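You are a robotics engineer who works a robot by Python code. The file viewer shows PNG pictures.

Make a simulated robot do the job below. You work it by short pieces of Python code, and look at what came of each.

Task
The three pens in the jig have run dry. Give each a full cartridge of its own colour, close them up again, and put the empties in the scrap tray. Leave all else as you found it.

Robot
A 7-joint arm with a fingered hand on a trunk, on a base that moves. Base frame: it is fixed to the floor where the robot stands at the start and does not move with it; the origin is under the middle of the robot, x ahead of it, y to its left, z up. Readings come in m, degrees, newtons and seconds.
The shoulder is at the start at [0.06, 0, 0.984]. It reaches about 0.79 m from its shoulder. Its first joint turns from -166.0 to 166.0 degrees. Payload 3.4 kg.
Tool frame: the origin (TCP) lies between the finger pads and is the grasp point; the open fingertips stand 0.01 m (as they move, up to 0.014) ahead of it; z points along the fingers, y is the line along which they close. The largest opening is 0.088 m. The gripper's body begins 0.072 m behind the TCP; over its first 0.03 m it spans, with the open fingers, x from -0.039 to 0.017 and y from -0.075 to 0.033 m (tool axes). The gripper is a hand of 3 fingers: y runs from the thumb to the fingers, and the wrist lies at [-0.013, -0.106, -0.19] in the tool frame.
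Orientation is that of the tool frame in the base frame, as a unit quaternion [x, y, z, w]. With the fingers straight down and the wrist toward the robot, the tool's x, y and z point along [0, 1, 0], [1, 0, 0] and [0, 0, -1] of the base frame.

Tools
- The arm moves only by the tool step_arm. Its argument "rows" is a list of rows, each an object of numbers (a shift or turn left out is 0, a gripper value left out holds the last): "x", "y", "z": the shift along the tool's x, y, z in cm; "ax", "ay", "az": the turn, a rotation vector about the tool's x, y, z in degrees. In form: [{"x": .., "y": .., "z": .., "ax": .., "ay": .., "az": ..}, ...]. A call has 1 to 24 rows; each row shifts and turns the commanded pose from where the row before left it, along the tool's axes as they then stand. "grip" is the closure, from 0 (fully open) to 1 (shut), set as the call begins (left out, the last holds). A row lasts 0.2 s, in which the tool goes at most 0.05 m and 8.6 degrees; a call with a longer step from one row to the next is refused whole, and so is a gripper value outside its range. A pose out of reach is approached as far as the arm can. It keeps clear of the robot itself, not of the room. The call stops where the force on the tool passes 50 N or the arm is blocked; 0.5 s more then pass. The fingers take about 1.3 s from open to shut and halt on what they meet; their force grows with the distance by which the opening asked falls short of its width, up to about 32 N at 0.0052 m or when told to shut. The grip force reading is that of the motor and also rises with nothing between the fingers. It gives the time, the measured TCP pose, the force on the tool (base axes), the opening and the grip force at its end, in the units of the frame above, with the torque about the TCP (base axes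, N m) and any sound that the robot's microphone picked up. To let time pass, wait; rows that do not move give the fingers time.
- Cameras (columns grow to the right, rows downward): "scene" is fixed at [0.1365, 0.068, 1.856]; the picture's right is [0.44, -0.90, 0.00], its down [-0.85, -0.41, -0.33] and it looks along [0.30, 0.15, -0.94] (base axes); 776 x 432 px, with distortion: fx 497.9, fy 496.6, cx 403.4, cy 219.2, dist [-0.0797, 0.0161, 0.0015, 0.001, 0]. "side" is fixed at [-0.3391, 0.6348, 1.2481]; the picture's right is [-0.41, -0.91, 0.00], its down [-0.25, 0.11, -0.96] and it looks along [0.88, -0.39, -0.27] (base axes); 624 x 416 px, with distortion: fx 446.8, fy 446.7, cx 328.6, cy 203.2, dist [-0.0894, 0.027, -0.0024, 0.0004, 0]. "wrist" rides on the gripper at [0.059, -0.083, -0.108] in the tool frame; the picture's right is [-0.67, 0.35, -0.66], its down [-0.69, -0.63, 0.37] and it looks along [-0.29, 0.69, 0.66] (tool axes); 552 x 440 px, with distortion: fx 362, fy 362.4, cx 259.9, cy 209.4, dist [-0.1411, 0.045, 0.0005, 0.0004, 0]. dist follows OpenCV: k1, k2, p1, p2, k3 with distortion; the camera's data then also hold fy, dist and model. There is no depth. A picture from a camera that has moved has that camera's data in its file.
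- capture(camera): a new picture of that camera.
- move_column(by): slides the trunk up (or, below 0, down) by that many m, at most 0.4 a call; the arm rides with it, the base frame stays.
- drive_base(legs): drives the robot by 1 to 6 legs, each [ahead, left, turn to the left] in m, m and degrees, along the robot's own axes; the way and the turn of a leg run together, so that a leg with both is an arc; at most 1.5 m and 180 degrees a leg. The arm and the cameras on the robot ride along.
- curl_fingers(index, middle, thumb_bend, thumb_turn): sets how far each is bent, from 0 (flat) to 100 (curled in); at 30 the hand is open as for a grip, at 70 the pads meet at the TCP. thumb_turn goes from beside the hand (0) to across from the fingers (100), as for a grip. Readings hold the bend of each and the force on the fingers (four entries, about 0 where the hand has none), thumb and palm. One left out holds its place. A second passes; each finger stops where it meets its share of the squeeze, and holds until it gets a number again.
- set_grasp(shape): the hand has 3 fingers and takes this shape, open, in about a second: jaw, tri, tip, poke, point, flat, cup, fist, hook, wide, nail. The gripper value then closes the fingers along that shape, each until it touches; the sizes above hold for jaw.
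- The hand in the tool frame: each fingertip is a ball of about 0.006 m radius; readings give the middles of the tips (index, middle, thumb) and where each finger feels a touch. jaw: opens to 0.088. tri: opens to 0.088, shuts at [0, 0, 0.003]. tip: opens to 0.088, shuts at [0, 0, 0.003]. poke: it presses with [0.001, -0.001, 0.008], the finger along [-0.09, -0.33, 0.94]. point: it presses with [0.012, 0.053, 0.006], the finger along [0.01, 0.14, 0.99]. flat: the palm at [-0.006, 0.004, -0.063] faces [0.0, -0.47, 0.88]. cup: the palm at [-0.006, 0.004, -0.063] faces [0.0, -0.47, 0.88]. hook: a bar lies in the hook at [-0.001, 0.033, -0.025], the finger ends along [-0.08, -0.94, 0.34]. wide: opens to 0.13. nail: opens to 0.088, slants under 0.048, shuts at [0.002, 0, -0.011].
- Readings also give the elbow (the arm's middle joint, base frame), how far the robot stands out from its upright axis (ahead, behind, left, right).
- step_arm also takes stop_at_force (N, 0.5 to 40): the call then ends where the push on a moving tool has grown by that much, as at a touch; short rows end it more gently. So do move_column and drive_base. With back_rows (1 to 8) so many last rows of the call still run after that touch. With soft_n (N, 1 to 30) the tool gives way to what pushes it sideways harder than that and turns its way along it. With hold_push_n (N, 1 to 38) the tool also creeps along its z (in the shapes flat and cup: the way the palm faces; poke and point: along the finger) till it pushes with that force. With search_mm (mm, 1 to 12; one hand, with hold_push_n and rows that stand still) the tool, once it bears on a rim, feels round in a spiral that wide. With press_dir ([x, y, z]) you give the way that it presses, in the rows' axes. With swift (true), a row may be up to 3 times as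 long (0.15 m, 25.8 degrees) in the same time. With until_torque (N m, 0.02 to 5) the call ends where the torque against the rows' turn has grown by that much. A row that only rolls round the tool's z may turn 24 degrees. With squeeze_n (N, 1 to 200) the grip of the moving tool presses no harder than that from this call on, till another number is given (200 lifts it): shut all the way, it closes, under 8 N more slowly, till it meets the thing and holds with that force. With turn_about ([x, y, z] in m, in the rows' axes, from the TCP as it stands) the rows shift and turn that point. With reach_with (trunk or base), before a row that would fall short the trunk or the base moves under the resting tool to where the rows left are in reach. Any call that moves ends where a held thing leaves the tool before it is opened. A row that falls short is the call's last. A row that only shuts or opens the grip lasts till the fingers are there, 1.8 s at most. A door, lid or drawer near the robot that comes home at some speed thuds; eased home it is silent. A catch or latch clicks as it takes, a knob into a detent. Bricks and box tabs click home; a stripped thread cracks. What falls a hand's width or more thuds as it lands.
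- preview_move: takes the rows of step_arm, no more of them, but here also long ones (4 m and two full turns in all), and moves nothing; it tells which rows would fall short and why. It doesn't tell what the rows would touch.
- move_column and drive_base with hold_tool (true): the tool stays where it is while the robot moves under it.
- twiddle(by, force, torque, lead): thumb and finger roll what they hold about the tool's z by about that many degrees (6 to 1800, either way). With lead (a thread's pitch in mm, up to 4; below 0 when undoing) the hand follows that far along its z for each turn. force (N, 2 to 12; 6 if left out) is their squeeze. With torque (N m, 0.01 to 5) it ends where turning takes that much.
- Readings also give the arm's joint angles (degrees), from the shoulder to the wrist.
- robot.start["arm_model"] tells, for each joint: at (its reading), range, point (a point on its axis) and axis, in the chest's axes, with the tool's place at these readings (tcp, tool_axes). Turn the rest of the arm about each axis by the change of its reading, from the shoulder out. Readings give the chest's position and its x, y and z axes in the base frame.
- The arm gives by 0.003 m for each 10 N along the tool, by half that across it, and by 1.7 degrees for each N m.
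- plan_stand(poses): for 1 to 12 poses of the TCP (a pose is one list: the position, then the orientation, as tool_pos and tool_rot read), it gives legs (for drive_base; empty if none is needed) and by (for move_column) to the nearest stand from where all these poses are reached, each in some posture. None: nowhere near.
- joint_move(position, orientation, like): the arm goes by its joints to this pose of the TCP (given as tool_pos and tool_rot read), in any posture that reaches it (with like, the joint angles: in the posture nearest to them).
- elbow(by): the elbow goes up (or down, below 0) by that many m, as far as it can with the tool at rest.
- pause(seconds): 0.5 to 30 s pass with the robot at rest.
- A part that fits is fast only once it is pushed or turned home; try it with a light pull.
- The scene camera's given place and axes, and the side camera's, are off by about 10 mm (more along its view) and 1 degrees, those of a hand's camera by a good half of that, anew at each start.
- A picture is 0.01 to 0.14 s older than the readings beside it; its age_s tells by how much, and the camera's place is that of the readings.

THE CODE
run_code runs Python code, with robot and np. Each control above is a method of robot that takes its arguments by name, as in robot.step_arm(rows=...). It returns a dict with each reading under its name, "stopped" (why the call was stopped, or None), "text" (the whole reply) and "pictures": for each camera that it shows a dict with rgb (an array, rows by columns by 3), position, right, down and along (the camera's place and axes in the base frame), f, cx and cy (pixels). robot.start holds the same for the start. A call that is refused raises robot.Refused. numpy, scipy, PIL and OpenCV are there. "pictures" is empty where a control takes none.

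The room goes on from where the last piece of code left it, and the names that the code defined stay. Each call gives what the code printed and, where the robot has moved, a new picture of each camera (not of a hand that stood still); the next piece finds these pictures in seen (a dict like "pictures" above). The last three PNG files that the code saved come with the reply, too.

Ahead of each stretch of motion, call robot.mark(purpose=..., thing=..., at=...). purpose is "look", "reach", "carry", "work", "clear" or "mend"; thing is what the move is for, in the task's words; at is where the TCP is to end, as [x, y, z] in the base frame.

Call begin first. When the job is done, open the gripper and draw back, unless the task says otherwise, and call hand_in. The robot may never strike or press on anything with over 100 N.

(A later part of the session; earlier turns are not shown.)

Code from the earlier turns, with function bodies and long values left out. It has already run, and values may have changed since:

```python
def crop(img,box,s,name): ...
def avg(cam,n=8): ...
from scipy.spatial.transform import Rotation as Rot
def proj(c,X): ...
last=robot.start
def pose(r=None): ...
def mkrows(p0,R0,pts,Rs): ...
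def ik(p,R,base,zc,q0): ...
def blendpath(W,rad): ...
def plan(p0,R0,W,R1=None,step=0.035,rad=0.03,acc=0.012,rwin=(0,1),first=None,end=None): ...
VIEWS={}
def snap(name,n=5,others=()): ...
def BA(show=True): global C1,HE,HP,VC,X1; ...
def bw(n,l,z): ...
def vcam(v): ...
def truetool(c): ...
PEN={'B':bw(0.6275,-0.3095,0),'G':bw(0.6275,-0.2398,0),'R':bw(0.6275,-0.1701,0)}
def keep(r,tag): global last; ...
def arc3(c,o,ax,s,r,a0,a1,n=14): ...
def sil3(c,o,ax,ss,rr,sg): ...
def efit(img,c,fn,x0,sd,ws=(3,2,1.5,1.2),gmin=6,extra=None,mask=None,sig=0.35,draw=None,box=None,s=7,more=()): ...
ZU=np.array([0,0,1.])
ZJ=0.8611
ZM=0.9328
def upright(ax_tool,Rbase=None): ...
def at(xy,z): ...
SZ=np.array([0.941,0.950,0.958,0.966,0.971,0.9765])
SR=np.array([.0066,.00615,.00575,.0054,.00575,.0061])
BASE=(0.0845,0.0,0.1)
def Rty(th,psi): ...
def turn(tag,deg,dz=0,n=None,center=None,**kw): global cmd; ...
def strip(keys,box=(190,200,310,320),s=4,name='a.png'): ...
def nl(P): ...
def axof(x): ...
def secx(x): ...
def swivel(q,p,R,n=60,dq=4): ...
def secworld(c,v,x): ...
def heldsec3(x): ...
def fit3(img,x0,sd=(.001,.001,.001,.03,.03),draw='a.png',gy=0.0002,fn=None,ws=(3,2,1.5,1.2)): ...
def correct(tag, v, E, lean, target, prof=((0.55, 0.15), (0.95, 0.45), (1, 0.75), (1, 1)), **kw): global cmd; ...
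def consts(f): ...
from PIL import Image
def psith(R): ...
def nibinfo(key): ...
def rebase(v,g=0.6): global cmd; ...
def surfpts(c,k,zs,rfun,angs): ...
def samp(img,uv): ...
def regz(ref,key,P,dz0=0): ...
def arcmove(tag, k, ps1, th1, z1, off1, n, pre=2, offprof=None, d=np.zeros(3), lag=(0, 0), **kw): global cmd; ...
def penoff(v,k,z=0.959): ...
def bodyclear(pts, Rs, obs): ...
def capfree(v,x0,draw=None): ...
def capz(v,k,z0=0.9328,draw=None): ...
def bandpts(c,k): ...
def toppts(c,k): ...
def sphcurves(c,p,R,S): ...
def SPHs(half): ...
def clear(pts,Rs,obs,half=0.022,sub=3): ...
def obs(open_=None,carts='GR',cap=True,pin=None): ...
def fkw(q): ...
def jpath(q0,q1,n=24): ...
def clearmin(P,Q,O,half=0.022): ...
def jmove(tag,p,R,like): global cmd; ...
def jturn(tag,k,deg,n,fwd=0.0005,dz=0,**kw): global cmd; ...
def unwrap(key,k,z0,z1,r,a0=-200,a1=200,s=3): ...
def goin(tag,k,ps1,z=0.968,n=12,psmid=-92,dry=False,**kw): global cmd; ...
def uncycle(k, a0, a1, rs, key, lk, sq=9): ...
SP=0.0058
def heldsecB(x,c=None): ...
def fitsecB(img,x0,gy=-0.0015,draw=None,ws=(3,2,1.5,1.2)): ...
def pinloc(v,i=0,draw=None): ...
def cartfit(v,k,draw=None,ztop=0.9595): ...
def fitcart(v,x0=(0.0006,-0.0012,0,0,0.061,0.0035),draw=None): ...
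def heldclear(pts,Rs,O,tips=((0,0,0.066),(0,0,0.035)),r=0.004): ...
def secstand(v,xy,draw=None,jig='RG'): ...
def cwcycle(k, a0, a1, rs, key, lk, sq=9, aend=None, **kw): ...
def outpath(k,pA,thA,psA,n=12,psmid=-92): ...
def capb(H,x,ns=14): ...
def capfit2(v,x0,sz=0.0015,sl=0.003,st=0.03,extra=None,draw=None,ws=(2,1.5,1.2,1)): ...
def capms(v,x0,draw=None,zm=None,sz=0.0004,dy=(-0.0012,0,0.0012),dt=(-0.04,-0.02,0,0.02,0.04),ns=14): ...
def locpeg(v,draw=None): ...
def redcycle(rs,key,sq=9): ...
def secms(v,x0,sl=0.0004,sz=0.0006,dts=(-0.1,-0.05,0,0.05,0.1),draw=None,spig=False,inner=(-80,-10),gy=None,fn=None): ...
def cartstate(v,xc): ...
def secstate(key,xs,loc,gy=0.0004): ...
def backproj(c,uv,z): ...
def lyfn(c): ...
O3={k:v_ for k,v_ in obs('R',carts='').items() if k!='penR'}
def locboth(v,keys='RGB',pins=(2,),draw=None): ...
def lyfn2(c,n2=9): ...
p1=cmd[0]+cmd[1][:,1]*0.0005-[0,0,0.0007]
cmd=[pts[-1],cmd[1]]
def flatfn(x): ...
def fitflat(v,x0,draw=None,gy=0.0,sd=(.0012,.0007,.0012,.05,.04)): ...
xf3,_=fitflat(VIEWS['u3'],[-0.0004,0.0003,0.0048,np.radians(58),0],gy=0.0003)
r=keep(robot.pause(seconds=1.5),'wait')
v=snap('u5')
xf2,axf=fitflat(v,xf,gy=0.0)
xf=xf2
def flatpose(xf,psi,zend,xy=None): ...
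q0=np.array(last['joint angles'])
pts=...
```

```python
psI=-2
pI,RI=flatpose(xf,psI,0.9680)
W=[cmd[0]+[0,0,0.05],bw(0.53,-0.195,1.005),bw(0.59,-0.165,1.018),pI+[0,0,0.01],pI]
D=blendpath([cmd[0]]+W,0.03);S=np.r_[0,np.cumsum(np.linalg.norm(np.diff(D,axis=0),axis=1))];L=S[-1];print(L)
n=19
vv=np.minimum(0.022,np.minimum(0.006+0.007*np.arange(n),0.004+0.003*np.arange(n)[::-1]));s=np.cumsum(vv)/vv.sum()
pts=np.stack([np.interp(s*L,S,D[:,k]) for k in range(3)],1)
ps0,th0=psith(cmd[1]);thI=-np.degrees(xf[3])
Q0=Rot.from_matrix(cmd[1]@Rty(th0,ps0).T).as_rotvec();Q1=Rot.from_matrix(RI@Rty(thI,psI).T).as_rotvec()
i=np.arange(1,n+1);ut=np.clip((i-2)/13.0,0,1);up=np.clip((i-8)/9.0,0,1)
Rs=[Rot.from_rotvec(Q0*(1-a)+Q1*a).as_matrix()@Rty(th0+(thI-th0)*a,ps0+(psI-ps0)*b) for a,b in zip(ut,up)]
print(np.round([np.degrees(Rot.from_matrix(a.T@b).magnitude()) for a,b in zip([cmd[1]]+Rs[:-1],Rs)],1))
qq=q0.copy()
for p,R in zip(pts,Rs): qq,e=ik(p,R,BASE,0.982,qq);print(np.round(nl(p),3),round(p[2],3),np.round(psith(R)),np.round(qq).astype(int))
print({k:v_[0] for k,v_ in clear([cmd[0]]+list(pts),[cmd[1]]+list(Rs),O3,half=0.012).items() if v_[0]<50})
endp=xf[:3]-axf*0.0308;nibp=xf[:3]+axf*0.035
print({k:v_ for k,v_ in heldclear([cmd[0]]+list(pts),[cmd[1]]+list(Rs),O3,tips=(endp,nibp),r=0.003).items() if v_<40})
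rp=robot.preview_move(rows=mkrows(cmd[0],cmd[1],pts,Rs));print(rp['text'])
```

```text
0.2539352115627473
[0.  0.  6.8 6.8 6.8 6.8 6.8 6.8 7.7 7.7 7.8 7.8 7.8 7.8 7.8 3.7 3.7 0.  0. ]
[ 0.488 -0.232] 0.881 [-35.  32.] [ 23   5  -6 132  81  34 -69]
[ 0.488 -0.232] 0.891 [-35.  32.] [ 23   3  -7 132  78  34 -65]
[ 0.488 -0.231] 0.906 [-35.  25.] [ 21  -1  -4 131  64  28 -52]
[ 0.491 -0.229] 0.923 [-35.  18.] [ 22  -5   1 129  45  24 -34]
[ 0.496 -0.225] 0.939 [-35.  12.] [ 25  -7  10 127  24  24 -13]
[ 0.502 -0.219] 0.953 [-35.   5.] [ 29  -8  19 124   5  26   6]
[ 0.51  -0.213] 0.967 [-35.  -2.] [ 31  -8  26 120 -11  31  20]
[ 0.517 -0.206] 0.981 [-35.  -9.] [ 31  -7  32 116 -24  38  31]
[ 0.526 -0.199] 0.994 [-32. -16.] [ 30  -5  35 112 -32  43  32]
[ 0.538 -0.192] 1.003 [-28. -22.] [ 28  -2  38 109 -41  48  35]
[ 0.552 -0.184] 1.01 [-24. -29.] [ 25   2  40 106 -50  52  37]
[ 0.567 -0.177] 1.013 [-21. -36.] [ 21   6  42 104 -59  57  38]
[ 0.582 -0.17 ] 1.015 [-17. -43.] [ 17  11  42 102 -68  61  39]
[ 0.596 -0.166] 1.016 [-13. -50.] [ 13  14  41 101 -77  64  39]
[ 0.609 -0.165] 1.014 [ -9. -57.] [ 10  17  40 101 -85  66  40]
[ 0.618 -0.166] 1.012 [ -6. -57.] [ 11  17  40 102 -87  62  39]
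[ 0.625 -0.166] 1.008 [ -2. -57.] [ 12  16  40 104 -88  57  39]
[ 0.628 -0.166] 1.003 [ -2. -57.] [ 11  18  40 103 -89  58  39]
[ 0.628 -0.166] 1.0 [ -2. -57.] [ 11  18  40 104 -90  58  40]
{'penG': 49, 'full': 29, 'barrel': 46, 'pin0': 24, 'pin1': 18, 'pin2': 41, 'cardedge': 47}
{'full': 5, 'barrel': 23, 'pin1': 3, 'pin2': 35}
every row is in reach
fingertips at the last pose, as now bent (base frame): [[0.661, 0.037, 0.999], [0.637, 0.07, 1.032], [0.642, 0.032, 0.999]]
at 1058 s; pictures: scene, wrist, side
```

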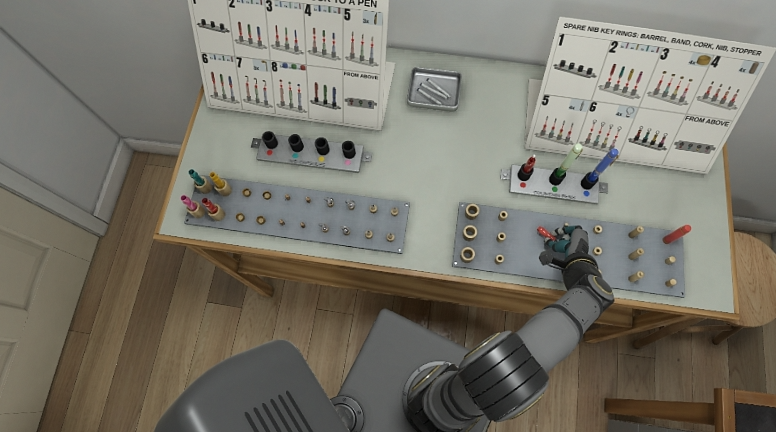

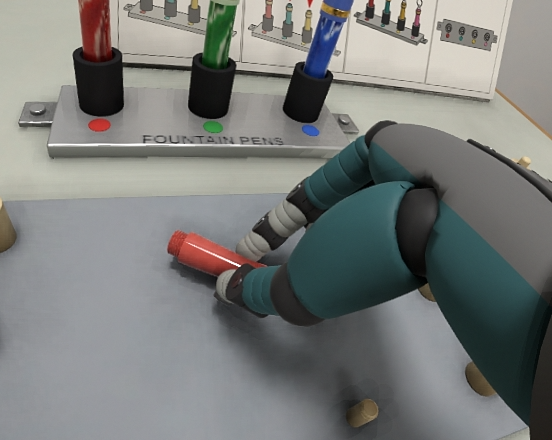

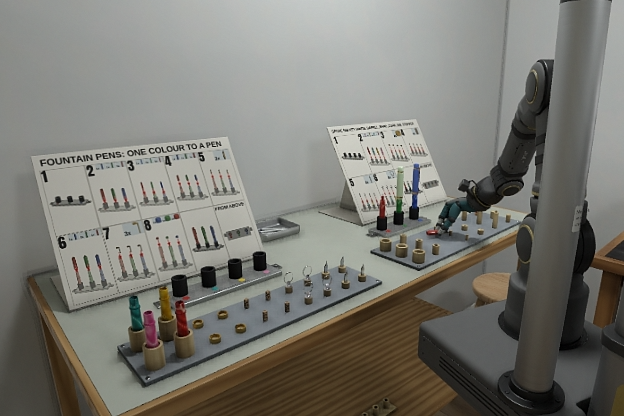

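```python
robot.mark(purpose='mend',thing='red pen section (back onto its barrel)',at=list(pI-[0,0,0.029]))
r=keep(robot.step_arm(rows=mkrows(cmd[0],cmd[1],pts,Rs)),'toPen');cmd=[pts[-1],Rs[-1]]
if r['stopped']: cmd=list(pose(r))
print(r['joint angles'],r['fingertips'],r['finger forces'],r.get('touch'))
v=snap('u6');Image.fromarray(v['img']).resize((1104,880),Image.LANCZOS).save('b.png')
xf,axf=fitflat(v,xf,draw='a.png',gy=0.0)
```

```text
toPen | t 1062.6 pos [0.6496, 0.0388, 1.0025] F [-0.1, 0.0, 0.2] M [-0.04, 0.02, 0.01] gap 0.0064 gf 3.6 stop None []
[5.8, 17.2, 33.2, 102.9, -88.0, 55.6, 39.6] [[0.0008, 0.0095, 0.0032], [-0.0069, -0.003, -0.0455], [-0.0002, -0.0102, 0.0021]] [2.7, 0.0, 0.0, 0.0, 2.9, 0.0] [[-0.0001, 0.0049, 0.0046], None, [-0.0002, -0.0052, 0.0047]]
waist [-1.37 -1.44  5.32] +- [0.12 0.31 0.46] angles [59.83  1.93] [0.74 0.51] cross offset -2.88 (57, 57, 0.25)
at 1063 s; pictures: scene, wrist, side, b.png, a.png
```

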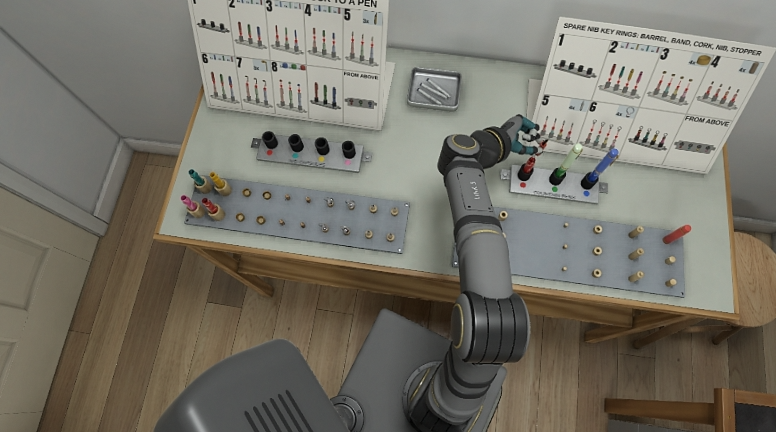

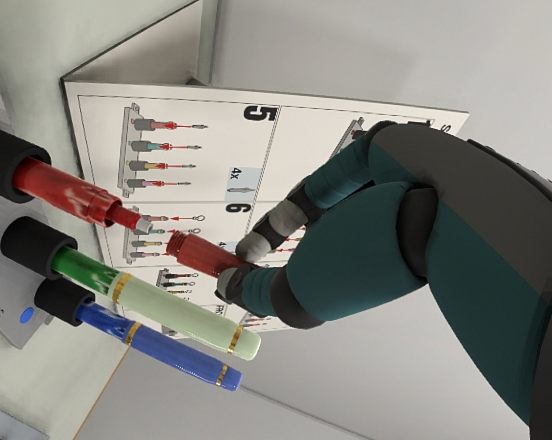

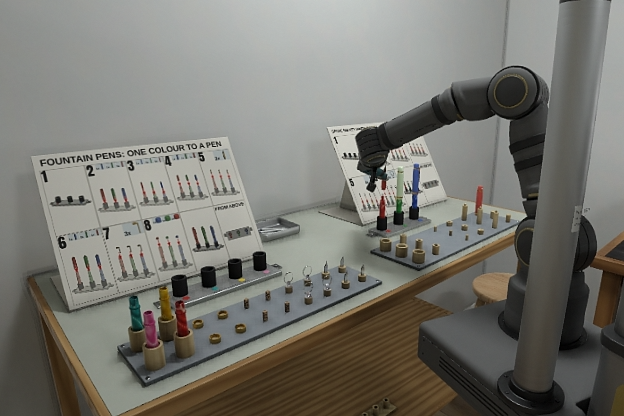

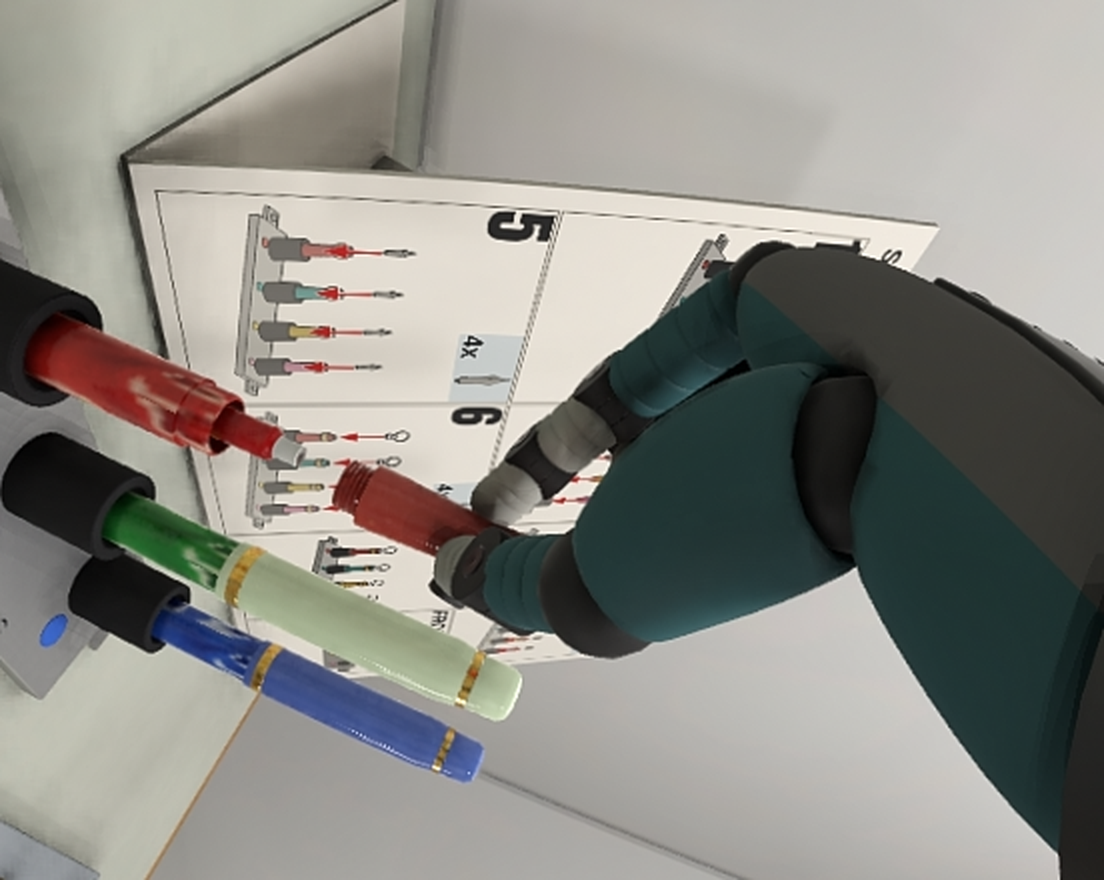

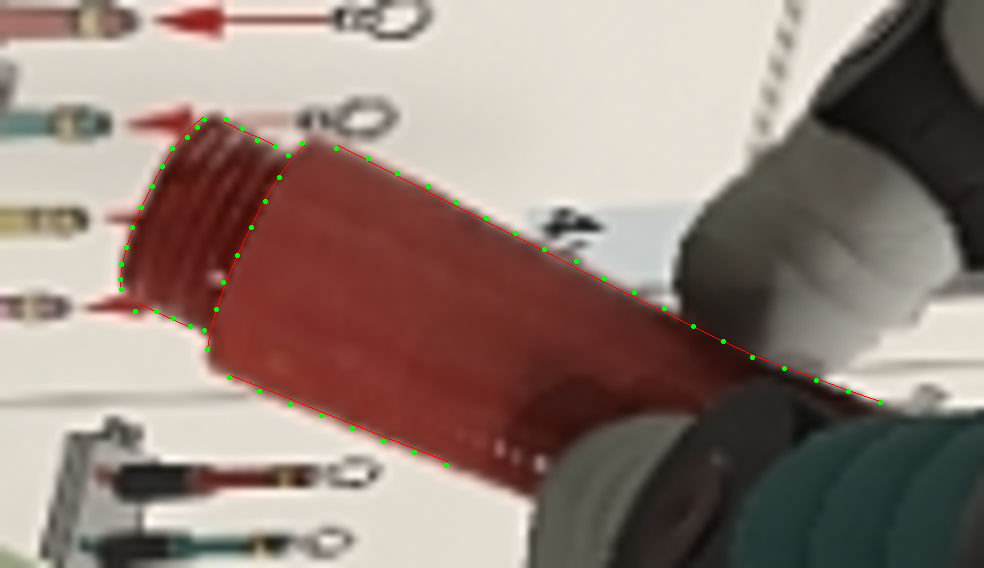

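```python
def pensfn(c,cart=True):
    def fn(x):
        out=[]
        for k in 'GB':
            o=at(PEN[k],0.9328)+x[:3];zz=np.linspace(0.012,0.068,10);rr=np.interp(zz,[0,0.02,0.04,0.06,0.073],[.0088,.0089,.0089,.0086,.0082])+x[3]
            out+=[arc3(c,o,ZU,0.0029,.0088,-60,60,8),arc3(c,o,ZU,0.0074,.0088,-60,60,8),arc3(c,o,ZU,1.0067-ZM,.0081,-55,55,8),arc3(c,o,ZU,1.0099-ZM,.0081,-55,55,8)]
            if k=='G': out+=[sil3(c,o,ZU,zz,rr,sg) for sg in(1,-1)]
        for k in 'RG':
            o=at(PEN[k],0)+x[:3]
            out+=[sil3(c,o,ZU,np.linspace(0.885 if k=='R' else ZJ+0.003,0.8925,5),0.0138+x[4],sg) for sg in(1,-1)]
        o=at(PEN['R'],0)+x[:3]
        out+=[sil3(c,o,ZU,np.linspace(0.904,0.929,10),x[5],sg) for sg in(1,-1)]
        if cart: out+=[sil3(c,o+[x[6],x[7],0],ZU,np.linspace(0.944,0.9525,6),0.0035+x[3],sg) for sg in(1,-1)]
        return out
    return fn
def locpens(v,draw=None,cart=True):
    c=vcam(v)
    x,err,q=efit(v['img'],c,pensfn(c,cart),[0,0,0,0,0,0.0077,0,0],[.002,.002,.0015,.0002,.0002,.0005,.0003,.0003],ws=(4,3,2,1.5,1.2),draw=draw)
    v['true']=dict(c,t=c['t']-x[:3]);p,R=truetool(v['true'])
    print('loc',(x*1000).round(2),(err[:3]*1000).round(2),q,'true-cmd',((p-v['cmd'][0])*1000).round(2));return p,R
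p,R=locpens(v,'b.png')
def flatstate(v,xf,gy=-0.0003,sy=0.00025,draw='a.png'):
    def fn(x):
        ax=np.array([-np.sin(x[3])*np.cos(x[4]),np.sin(x[4]),-np.cos(x[3])*np.cos(x[4])]);o=x[:3]-ax*0.025;c=HE
        ss=np.linspace(0.001,0.034,20)
        A_=[sil3(c,o,ax,ss,np.interp(ss,SZ-0.941,SR)+x[5],sg) for sg in(1,-1)]
        up=np.argmin([proj(c,a_)[:,1].mean() for a_ in A_])
        return [A_[up][:14],A_[1-up][:9],arc3(c,o,ax,0,.0066,-60,60,10)]+([arc3(c,o,ax,-0.0058,.0052,-70,70,12)] if v.get('spig',True) else [])
    x,err,q=efit(v['img'],HE,fn,np.r_[xf[:5],0],[.0015,.0015,.0015,.05,.025,.0002],extra=lambda x:[(x[1]-gy)/sy],draw=draw)
    ax=np.array([-np.sin(x[3])*np.cos(x[4]),np.sin(x[4]),-np.cos(x[3])*np.cos(x[4])])
    p,R=truetool(v['true']);E=p+R@(x[:3]-ax*0.0308);a=R@ax;lean=np.degrees(a[:2]/a[2])
    los=E-v['true']['t'];los[2]=0;los/=np.linalg.norm(los);d=E-at(PEN['R'],0.941)
    print('waist',(x[:3]*1000).round(2),np.degrees(x[3:5]).round(2),np.degrees(err[3:5]).round(2),round(x[5]*1000,2),q,'| end off',(d*1000).round(2),'along view',round(d@los*1000,2),'across',round(d@np.cross(ZU,los)*1000,2),'lean',lean.round(2))
    return x,E,lean
xf_,E,lean=flatstate(v,xf)
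im,_=avg('scene',8);crop(im,(505,115,575,190),14,'c.png')
```

```text
loc [ 0.77  0.83 -1.24  0.07  0.12  7.73  0.32  0.4 ] [0.13 0.12 0.04] (134, 136, 0.21) true-cmd [ 0.54 -1.14  1.59]
waist [-1.7  -0.43  6.84] [59.58  2.08] [0.76 0.53] 0.26 (45, 45, 0.13) | end off [ 1.1  -2.25 27.86] along view 2.28 across -1.02 lean [ 1.18 -1.98]
at 1063 s; pictures: b.png, a.png, c.png
```

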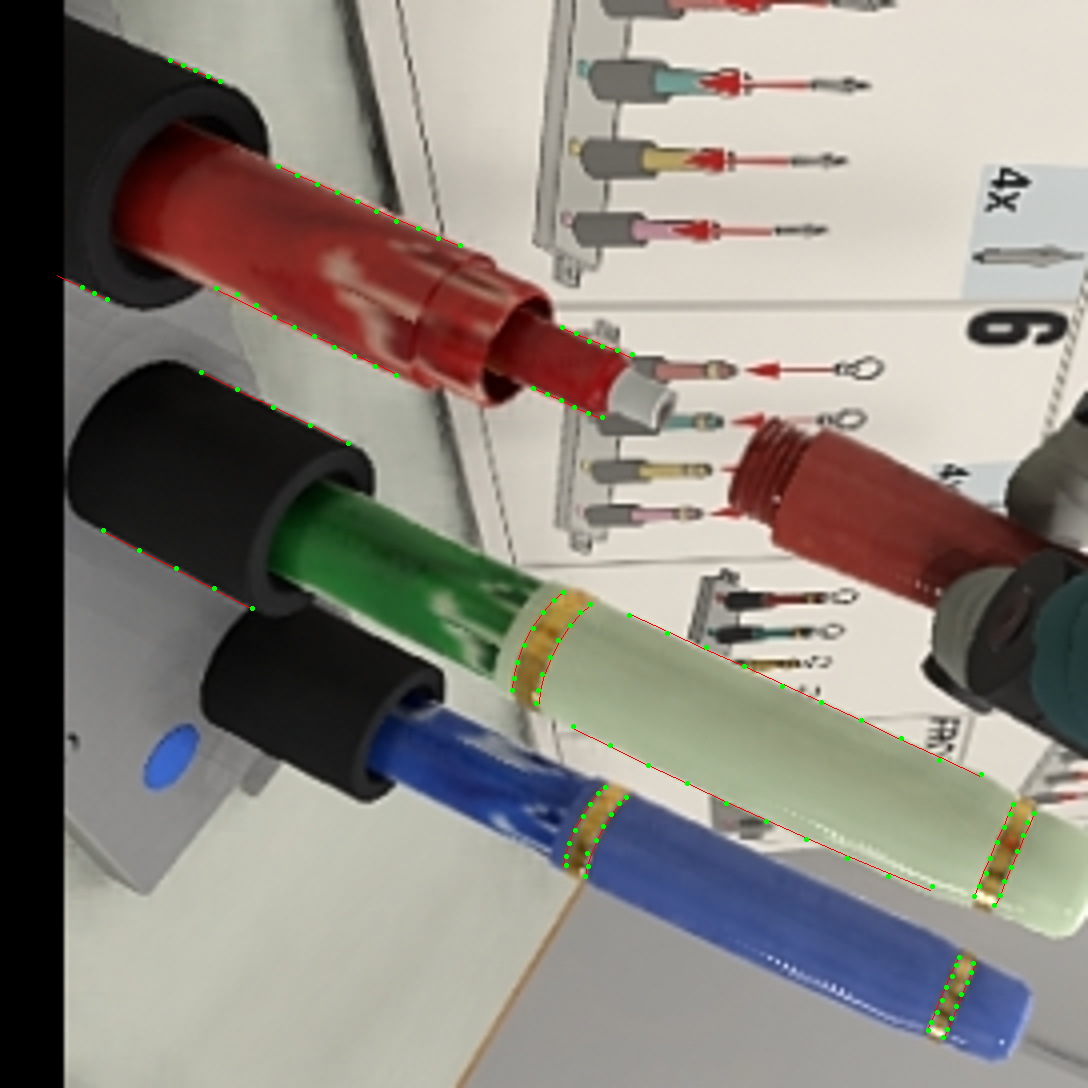

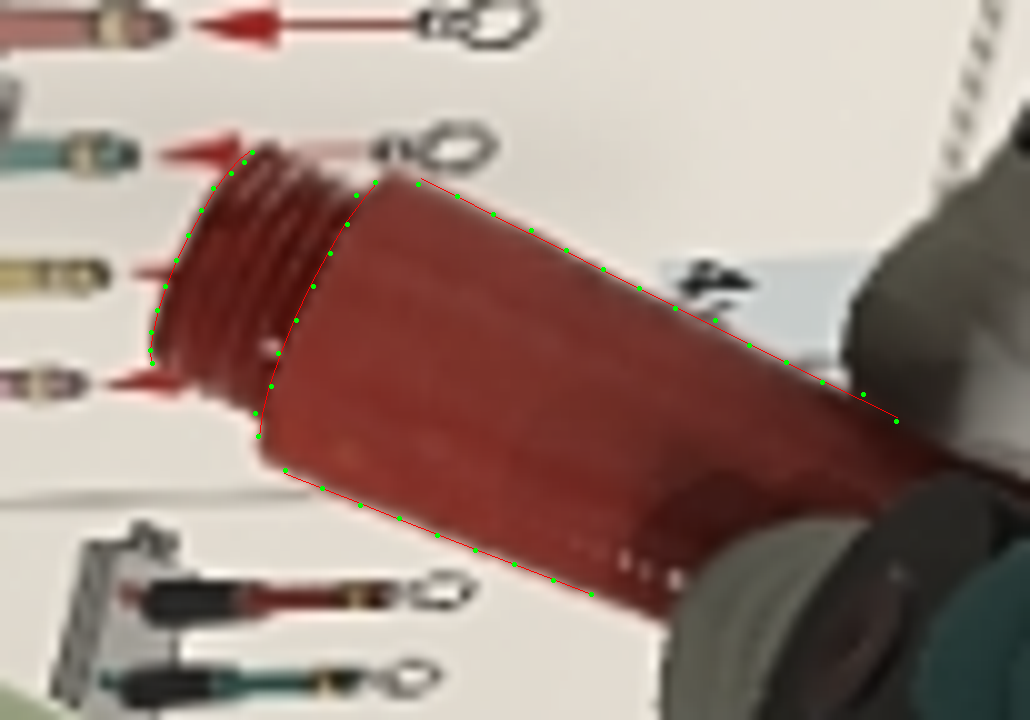

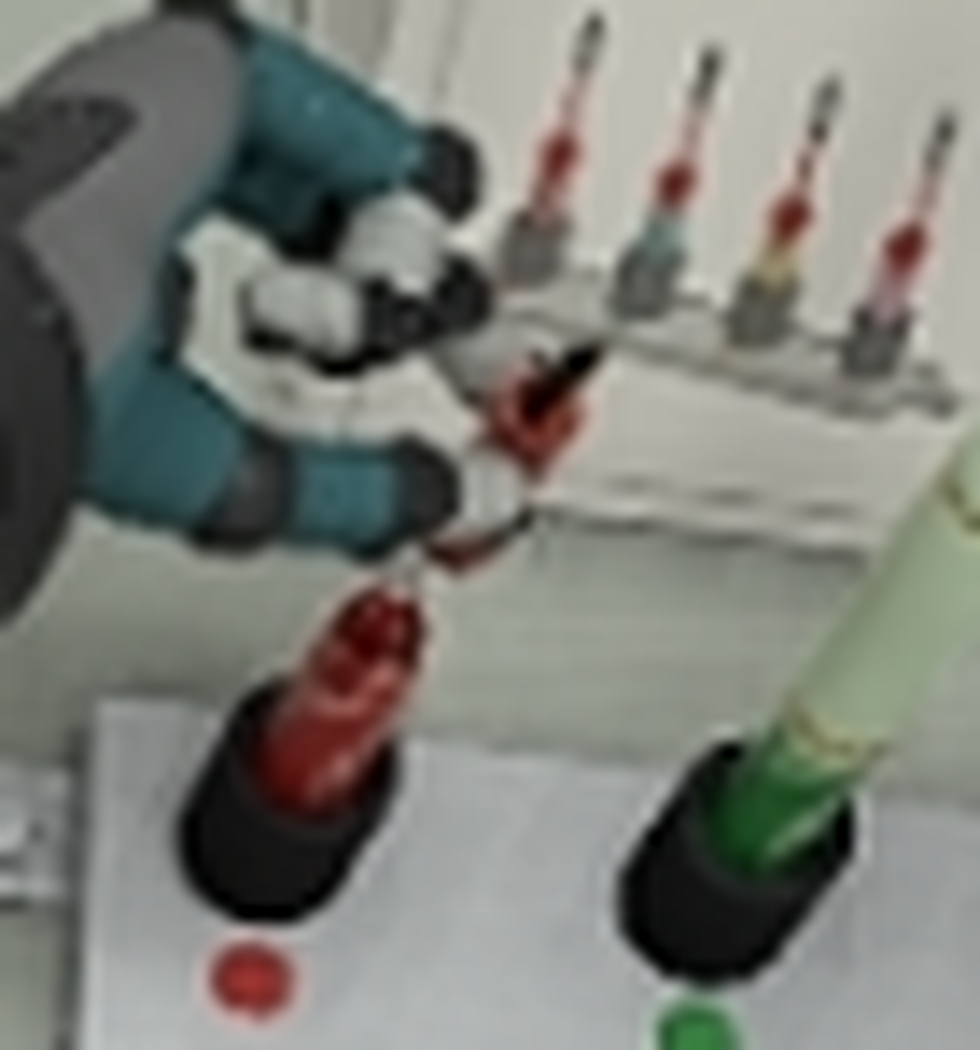

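```python
tgt=at(PEN['R'],0.9612)+[0.0002,0.0002,0]
r=correct('align',v,E,lean*0.5,tgt,prof=((0.6,0.35),(1,1)))
print(r['fingertips'])
v=snap('u7',4);p,R=locpens(v);xf_,E,lean=flatstate(v,xf_)
crop(v['img'],(80,170,280,320),6,'b.png')
```

```text
align | t 1063.5 pos [0.65, 0.0413, 0.9942] F [-0.3, 0.2, 0.5] M [0.02, 0.03, 0.03] gap 0.0064 gf 2.5 stop None []
   [2.7, 0.0, 0.1, 0.1, 2.8, 0.0] [[-0.0002, 0.0054, 0.0048], None, [0.0003, -0.0053, 0.0035]]
[[0.0008, 0.0095, 0.0032], [-0.0069, -0.003, -0.0455], [-0.0002, -0.0102, 0.0021]]
loc [ 2.36  1.19 -0.83  0.03  0.15  7.81  0.2   0.24] [0.14 0.13 0.04] (136, 136, 0.27) true-cmd [-0.46 -0.07 -0.05]
waist [-1.8  -0.34  7.1 ] [60.17  2.25] [0.72 0.51] 0.24 (45, 45, 0.15) | end off [-0.38  0.46 20.05] along view -0.59 across 0.11 lean [ 1.13 -2.  ]
at 1063 s; pictures: scene, wrist, side, a.png, b.png
```

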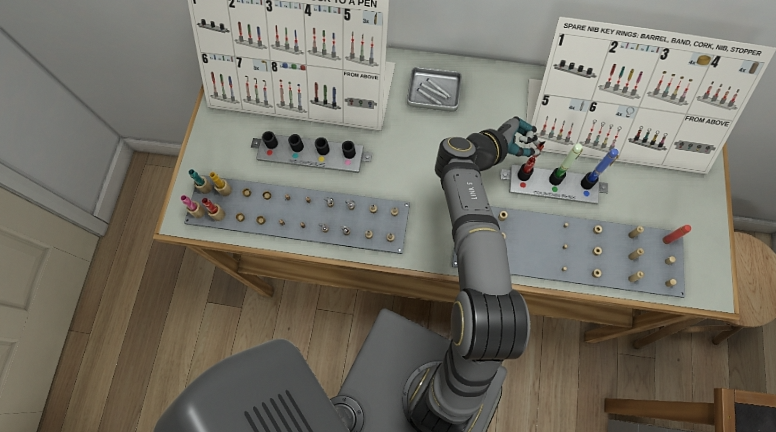

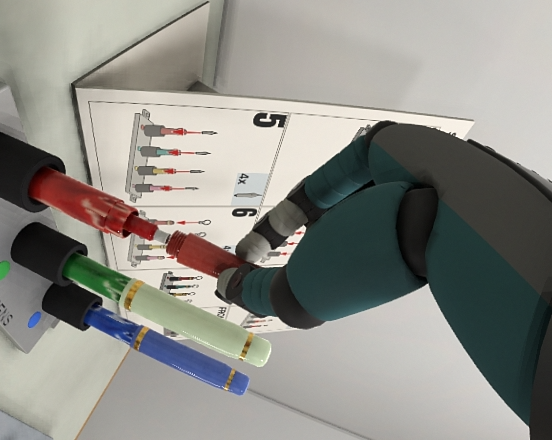

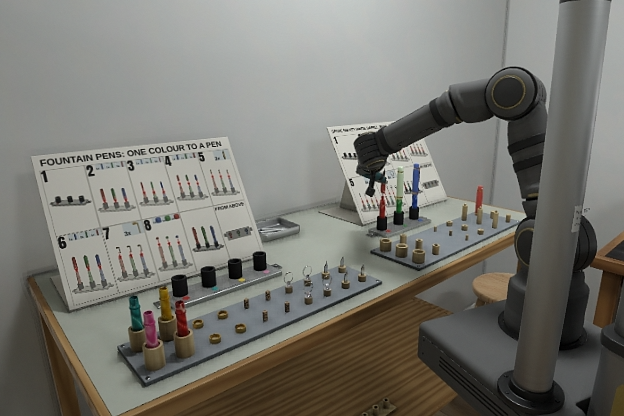

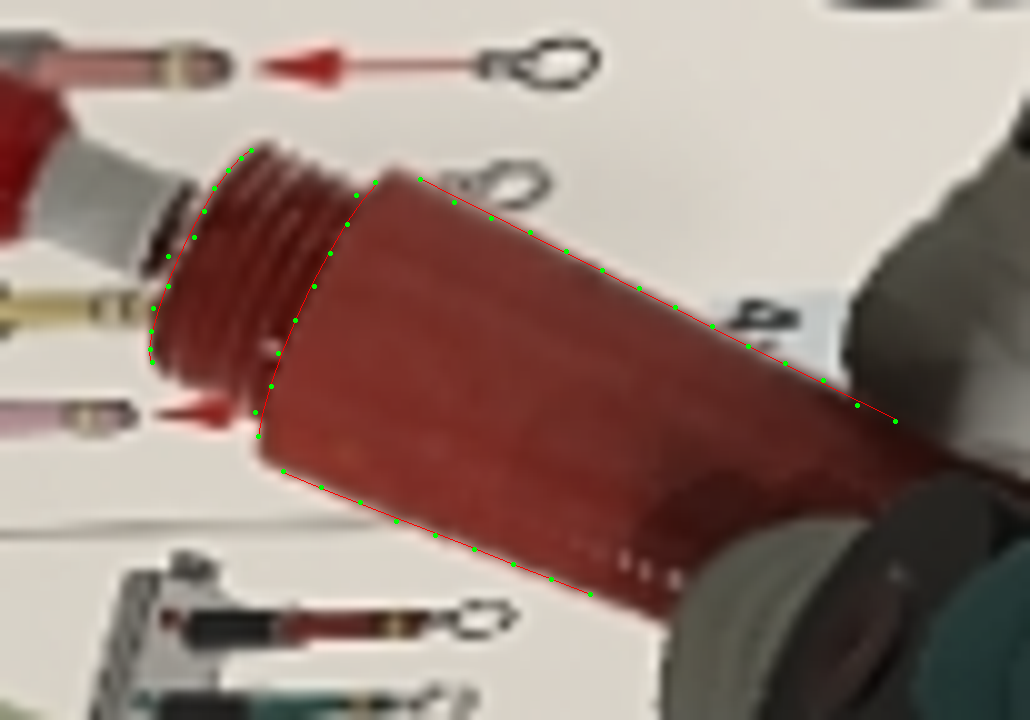

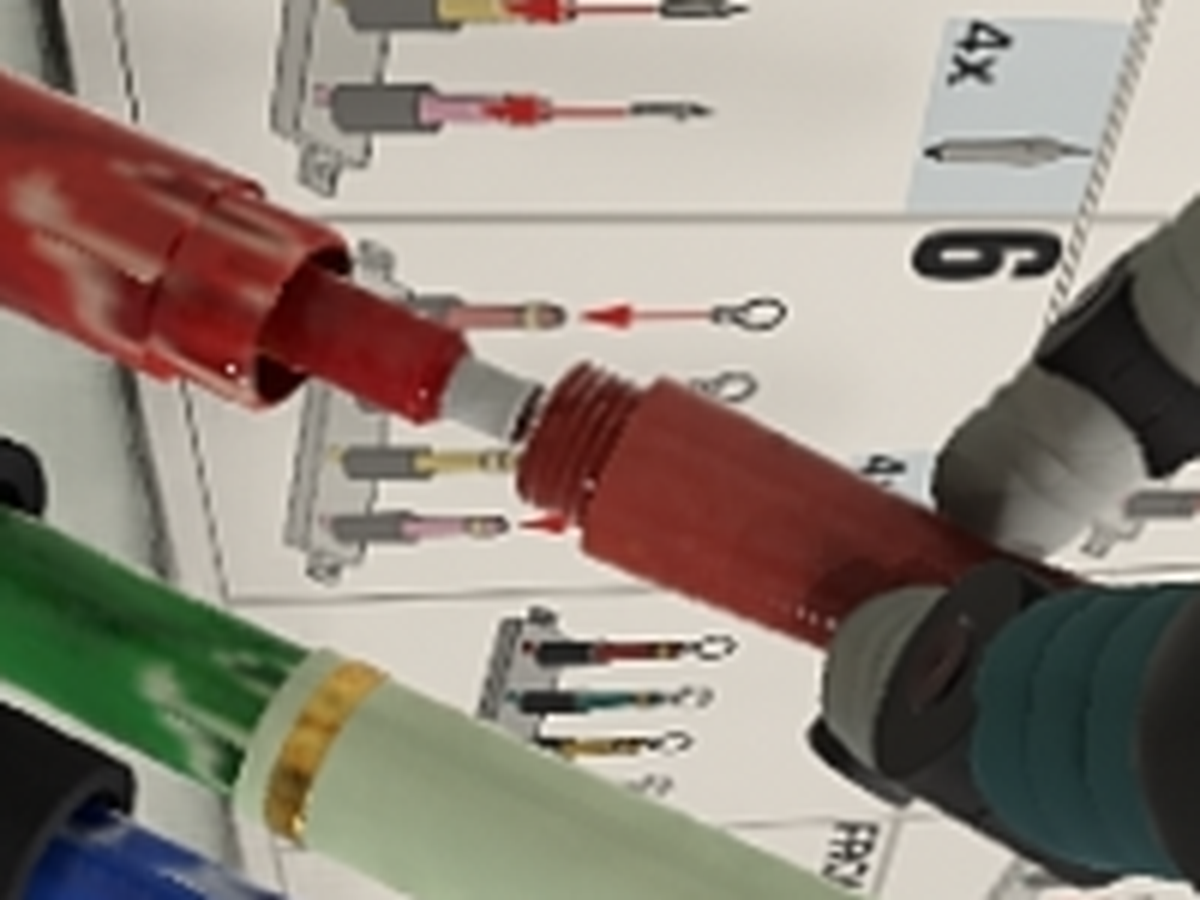

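```python
los=E-v['true']['t'];los[2]=0;los/=np.linalg.norm(los)
tgt=at(PEN['R'],0.9440)+[0.0001,0.0001,0]+los*0.0003
r=correct('down',v,E,lean*0.6,tgt,prof=((0.7,0.08),(1,0.28),(1,0.52),(1,0.78),(1,1)),stop_at_force=2)
print(r['fingertips'])
v=snap('u8',4);p,R=locpens(v,cart=False);xf_,E,lean=flatstate(v,xf_)
crop(v['img'],(90,170,290,320),6,'b.png')
```

```text
down | t 1064.9 pos [0.6504, 0.0401, 0.9767] F [-0.8, -0.2, 0.1] M [0.01, 0.0, -0.01] gap 0.0064 gf 2.9 stop None []
   [2.7, 0.1, 0.0, 0.1, 2.8, 0.1] [[-0.0004, 0.0051, 0.0046], None, [0.0005, -0.0063, 0.0041]]
[[0.0008, 0.0095, 0.0032], [-0.0069, -0.003, -0.0455], [-0.0002, -0.0102, 0.0021]]
loc [ 1.64  0.8  -0.41  0.09  0.14  7.85  0.    0.  ] [0.14 0.13 0.04] (124, 124, 0.24) true-cmd [-0.02 -0.48 -0.  ]
waist [-1.78 -0.31  7.3 ] [61.24  2.08] [0.73 0.52] 0.26 (45, 45, 0.13) | end off [ 0.39 -0.36  2.94] along view 0.53 across -0.03 lean [ 0.44 -1.49]
at 1065 s; pictures: scene, wrist, side, a.png, b.png
```

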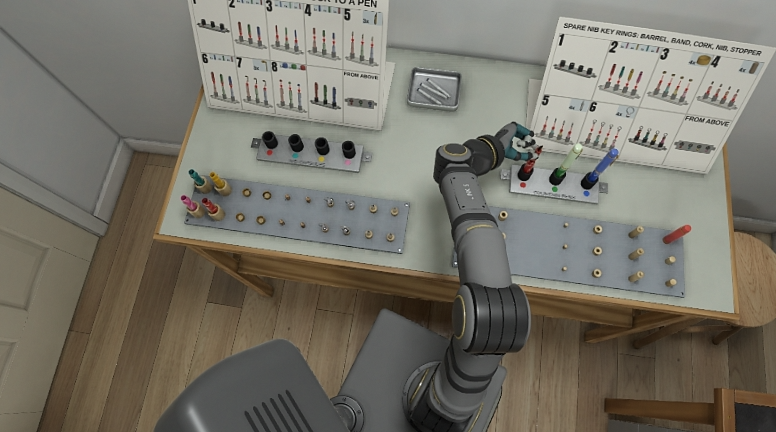

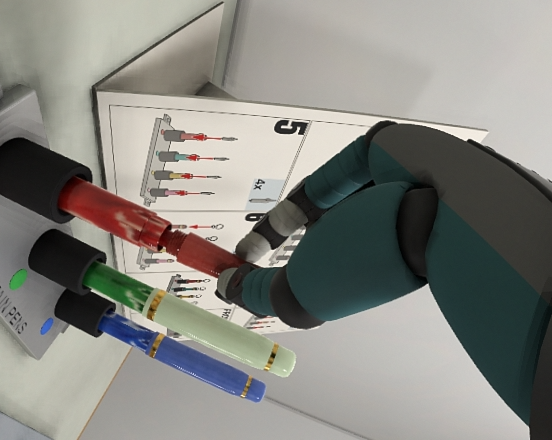

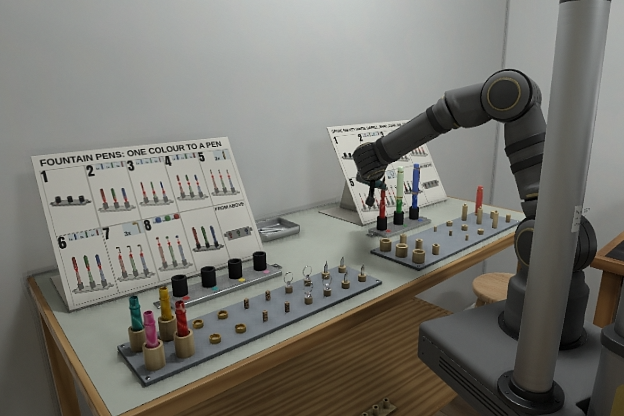

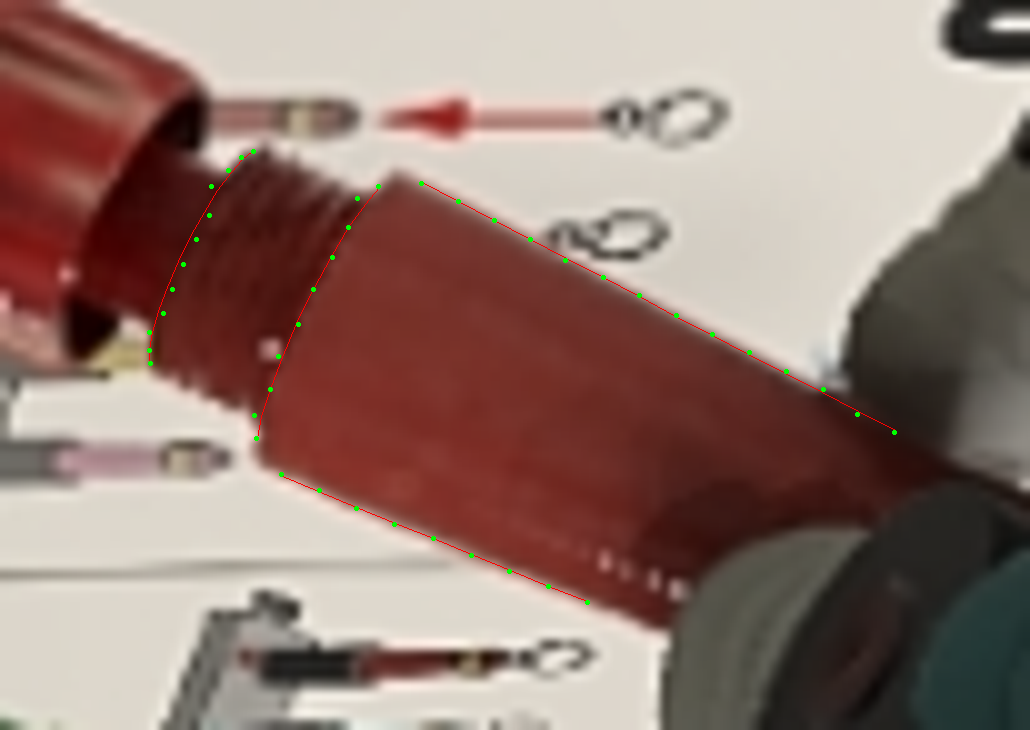

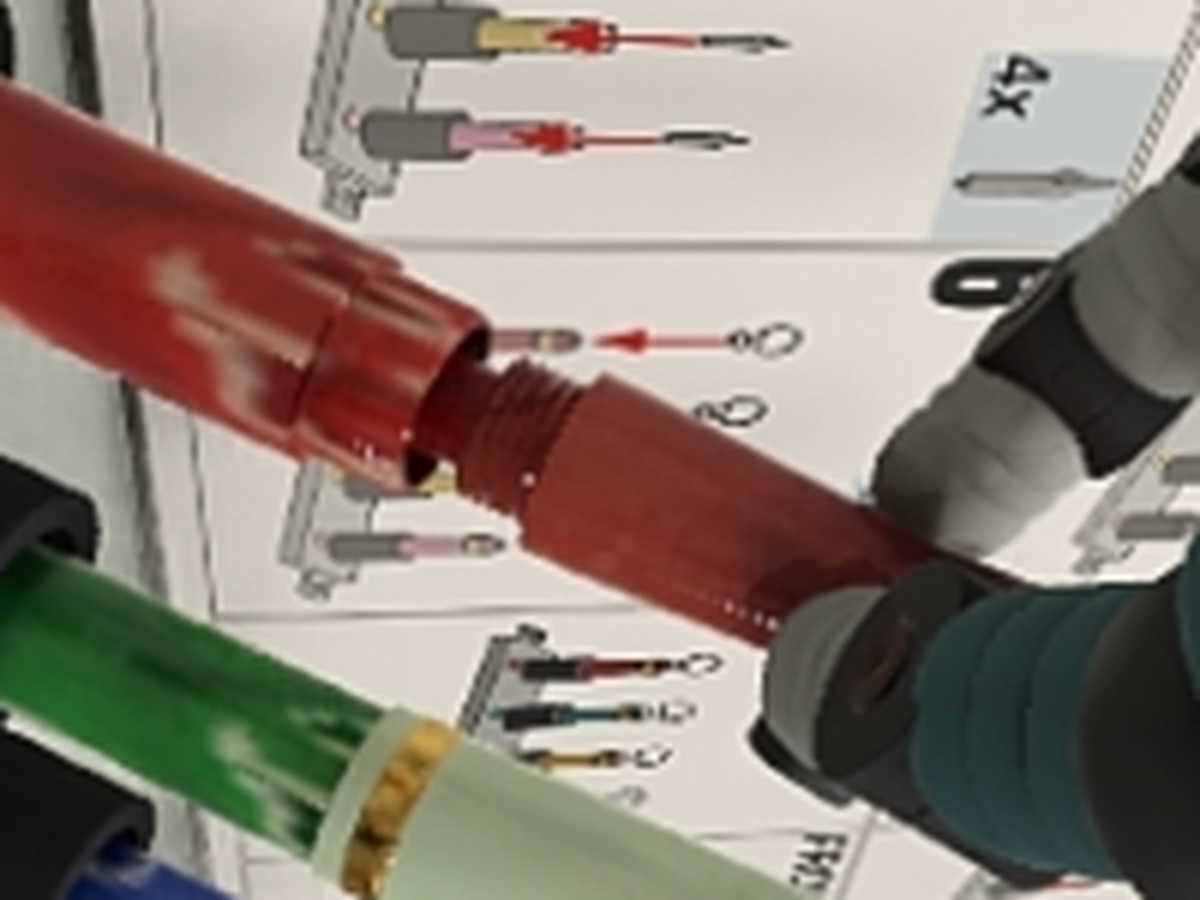

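```python
r=correct('inMouth',v,E,lean*0.6,at(PEN['R'],0.9390)+los*0.0002,prof=((0.8,0.3),(1,0.7),(1,1)),stop_at_force=2.5)
v=snap('u9',4);v['spig']=False;p,R=locpens(v,cart=False);xf_,E,lean=flatstate(v,xf_)
if E[2]<0.9408:
    robot.mark(purpose='work',thing='red pen section (screw on)',at=list(cmd[0]))
    rebase(v,0.6)
    r=turn('start',-30,dz=-0.001,n=5,center=at(PEN['R'],0.965))
    print(r['joint angles'])
    v=snap('u10',4)
strip(['u9','u10'],(90,170,290,320),5,'b.png')
```

```text
inMouth | t 1066.1 pos [0.6477, 0.0434, 0.9727] F [-1.1, 1.0, 0.2] M [-0.01, 0.0, -0.02] gap 0.0067 gf 2.8 stop stopped in row 3: the force on the tool changed by as much as was asked; the commanded pose now lies on the row's line, as far along as the tool got []
   [2.3, 0.0, 0.0, 0.0, 3.9, 0.0] [[0.0003, 0.0037, 0.0049], None, [0.0003, -0.0059, 0.0035]]
loc [-0.26  0.18 -0.3   0.11  0.08  7.82  0.    0.  ] [0.14 0.13 0.04] (124, 124, 0.22) true-cmd [ 0.14 -1.93 -0.33]
waist [-1.87 -0.36  7.86] [61.42  2.96] [1.27 0.87] 0.29 (33, 33, 0.07) | end off [-0.08  0.08 -1.71] along view -0.11 across 0.01 lean [ 1.12 -0.95]
start | t 1067.6 pos [0.6536, 0.0426, 0.972] F [-1.7, 2.1, 0.8] M [0.0, -0.02, -0.01] gap 0.0053 gf 4.2 stop None []
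   tips [[0.0009, 0.0069, 0.0026], [-0.0069, -0.003, -0.0455], [0.0003, -0.0123, 0.0036]] ff [2.4, 0.0, 0.1, 0.0, 3.8, 0.0]
[-9.4, 42.6, 27.0, 72.9, -85.4, 90.4, 43.8]
at 1068 s; pictures: scene, wrist, side, a.png, b.png
```

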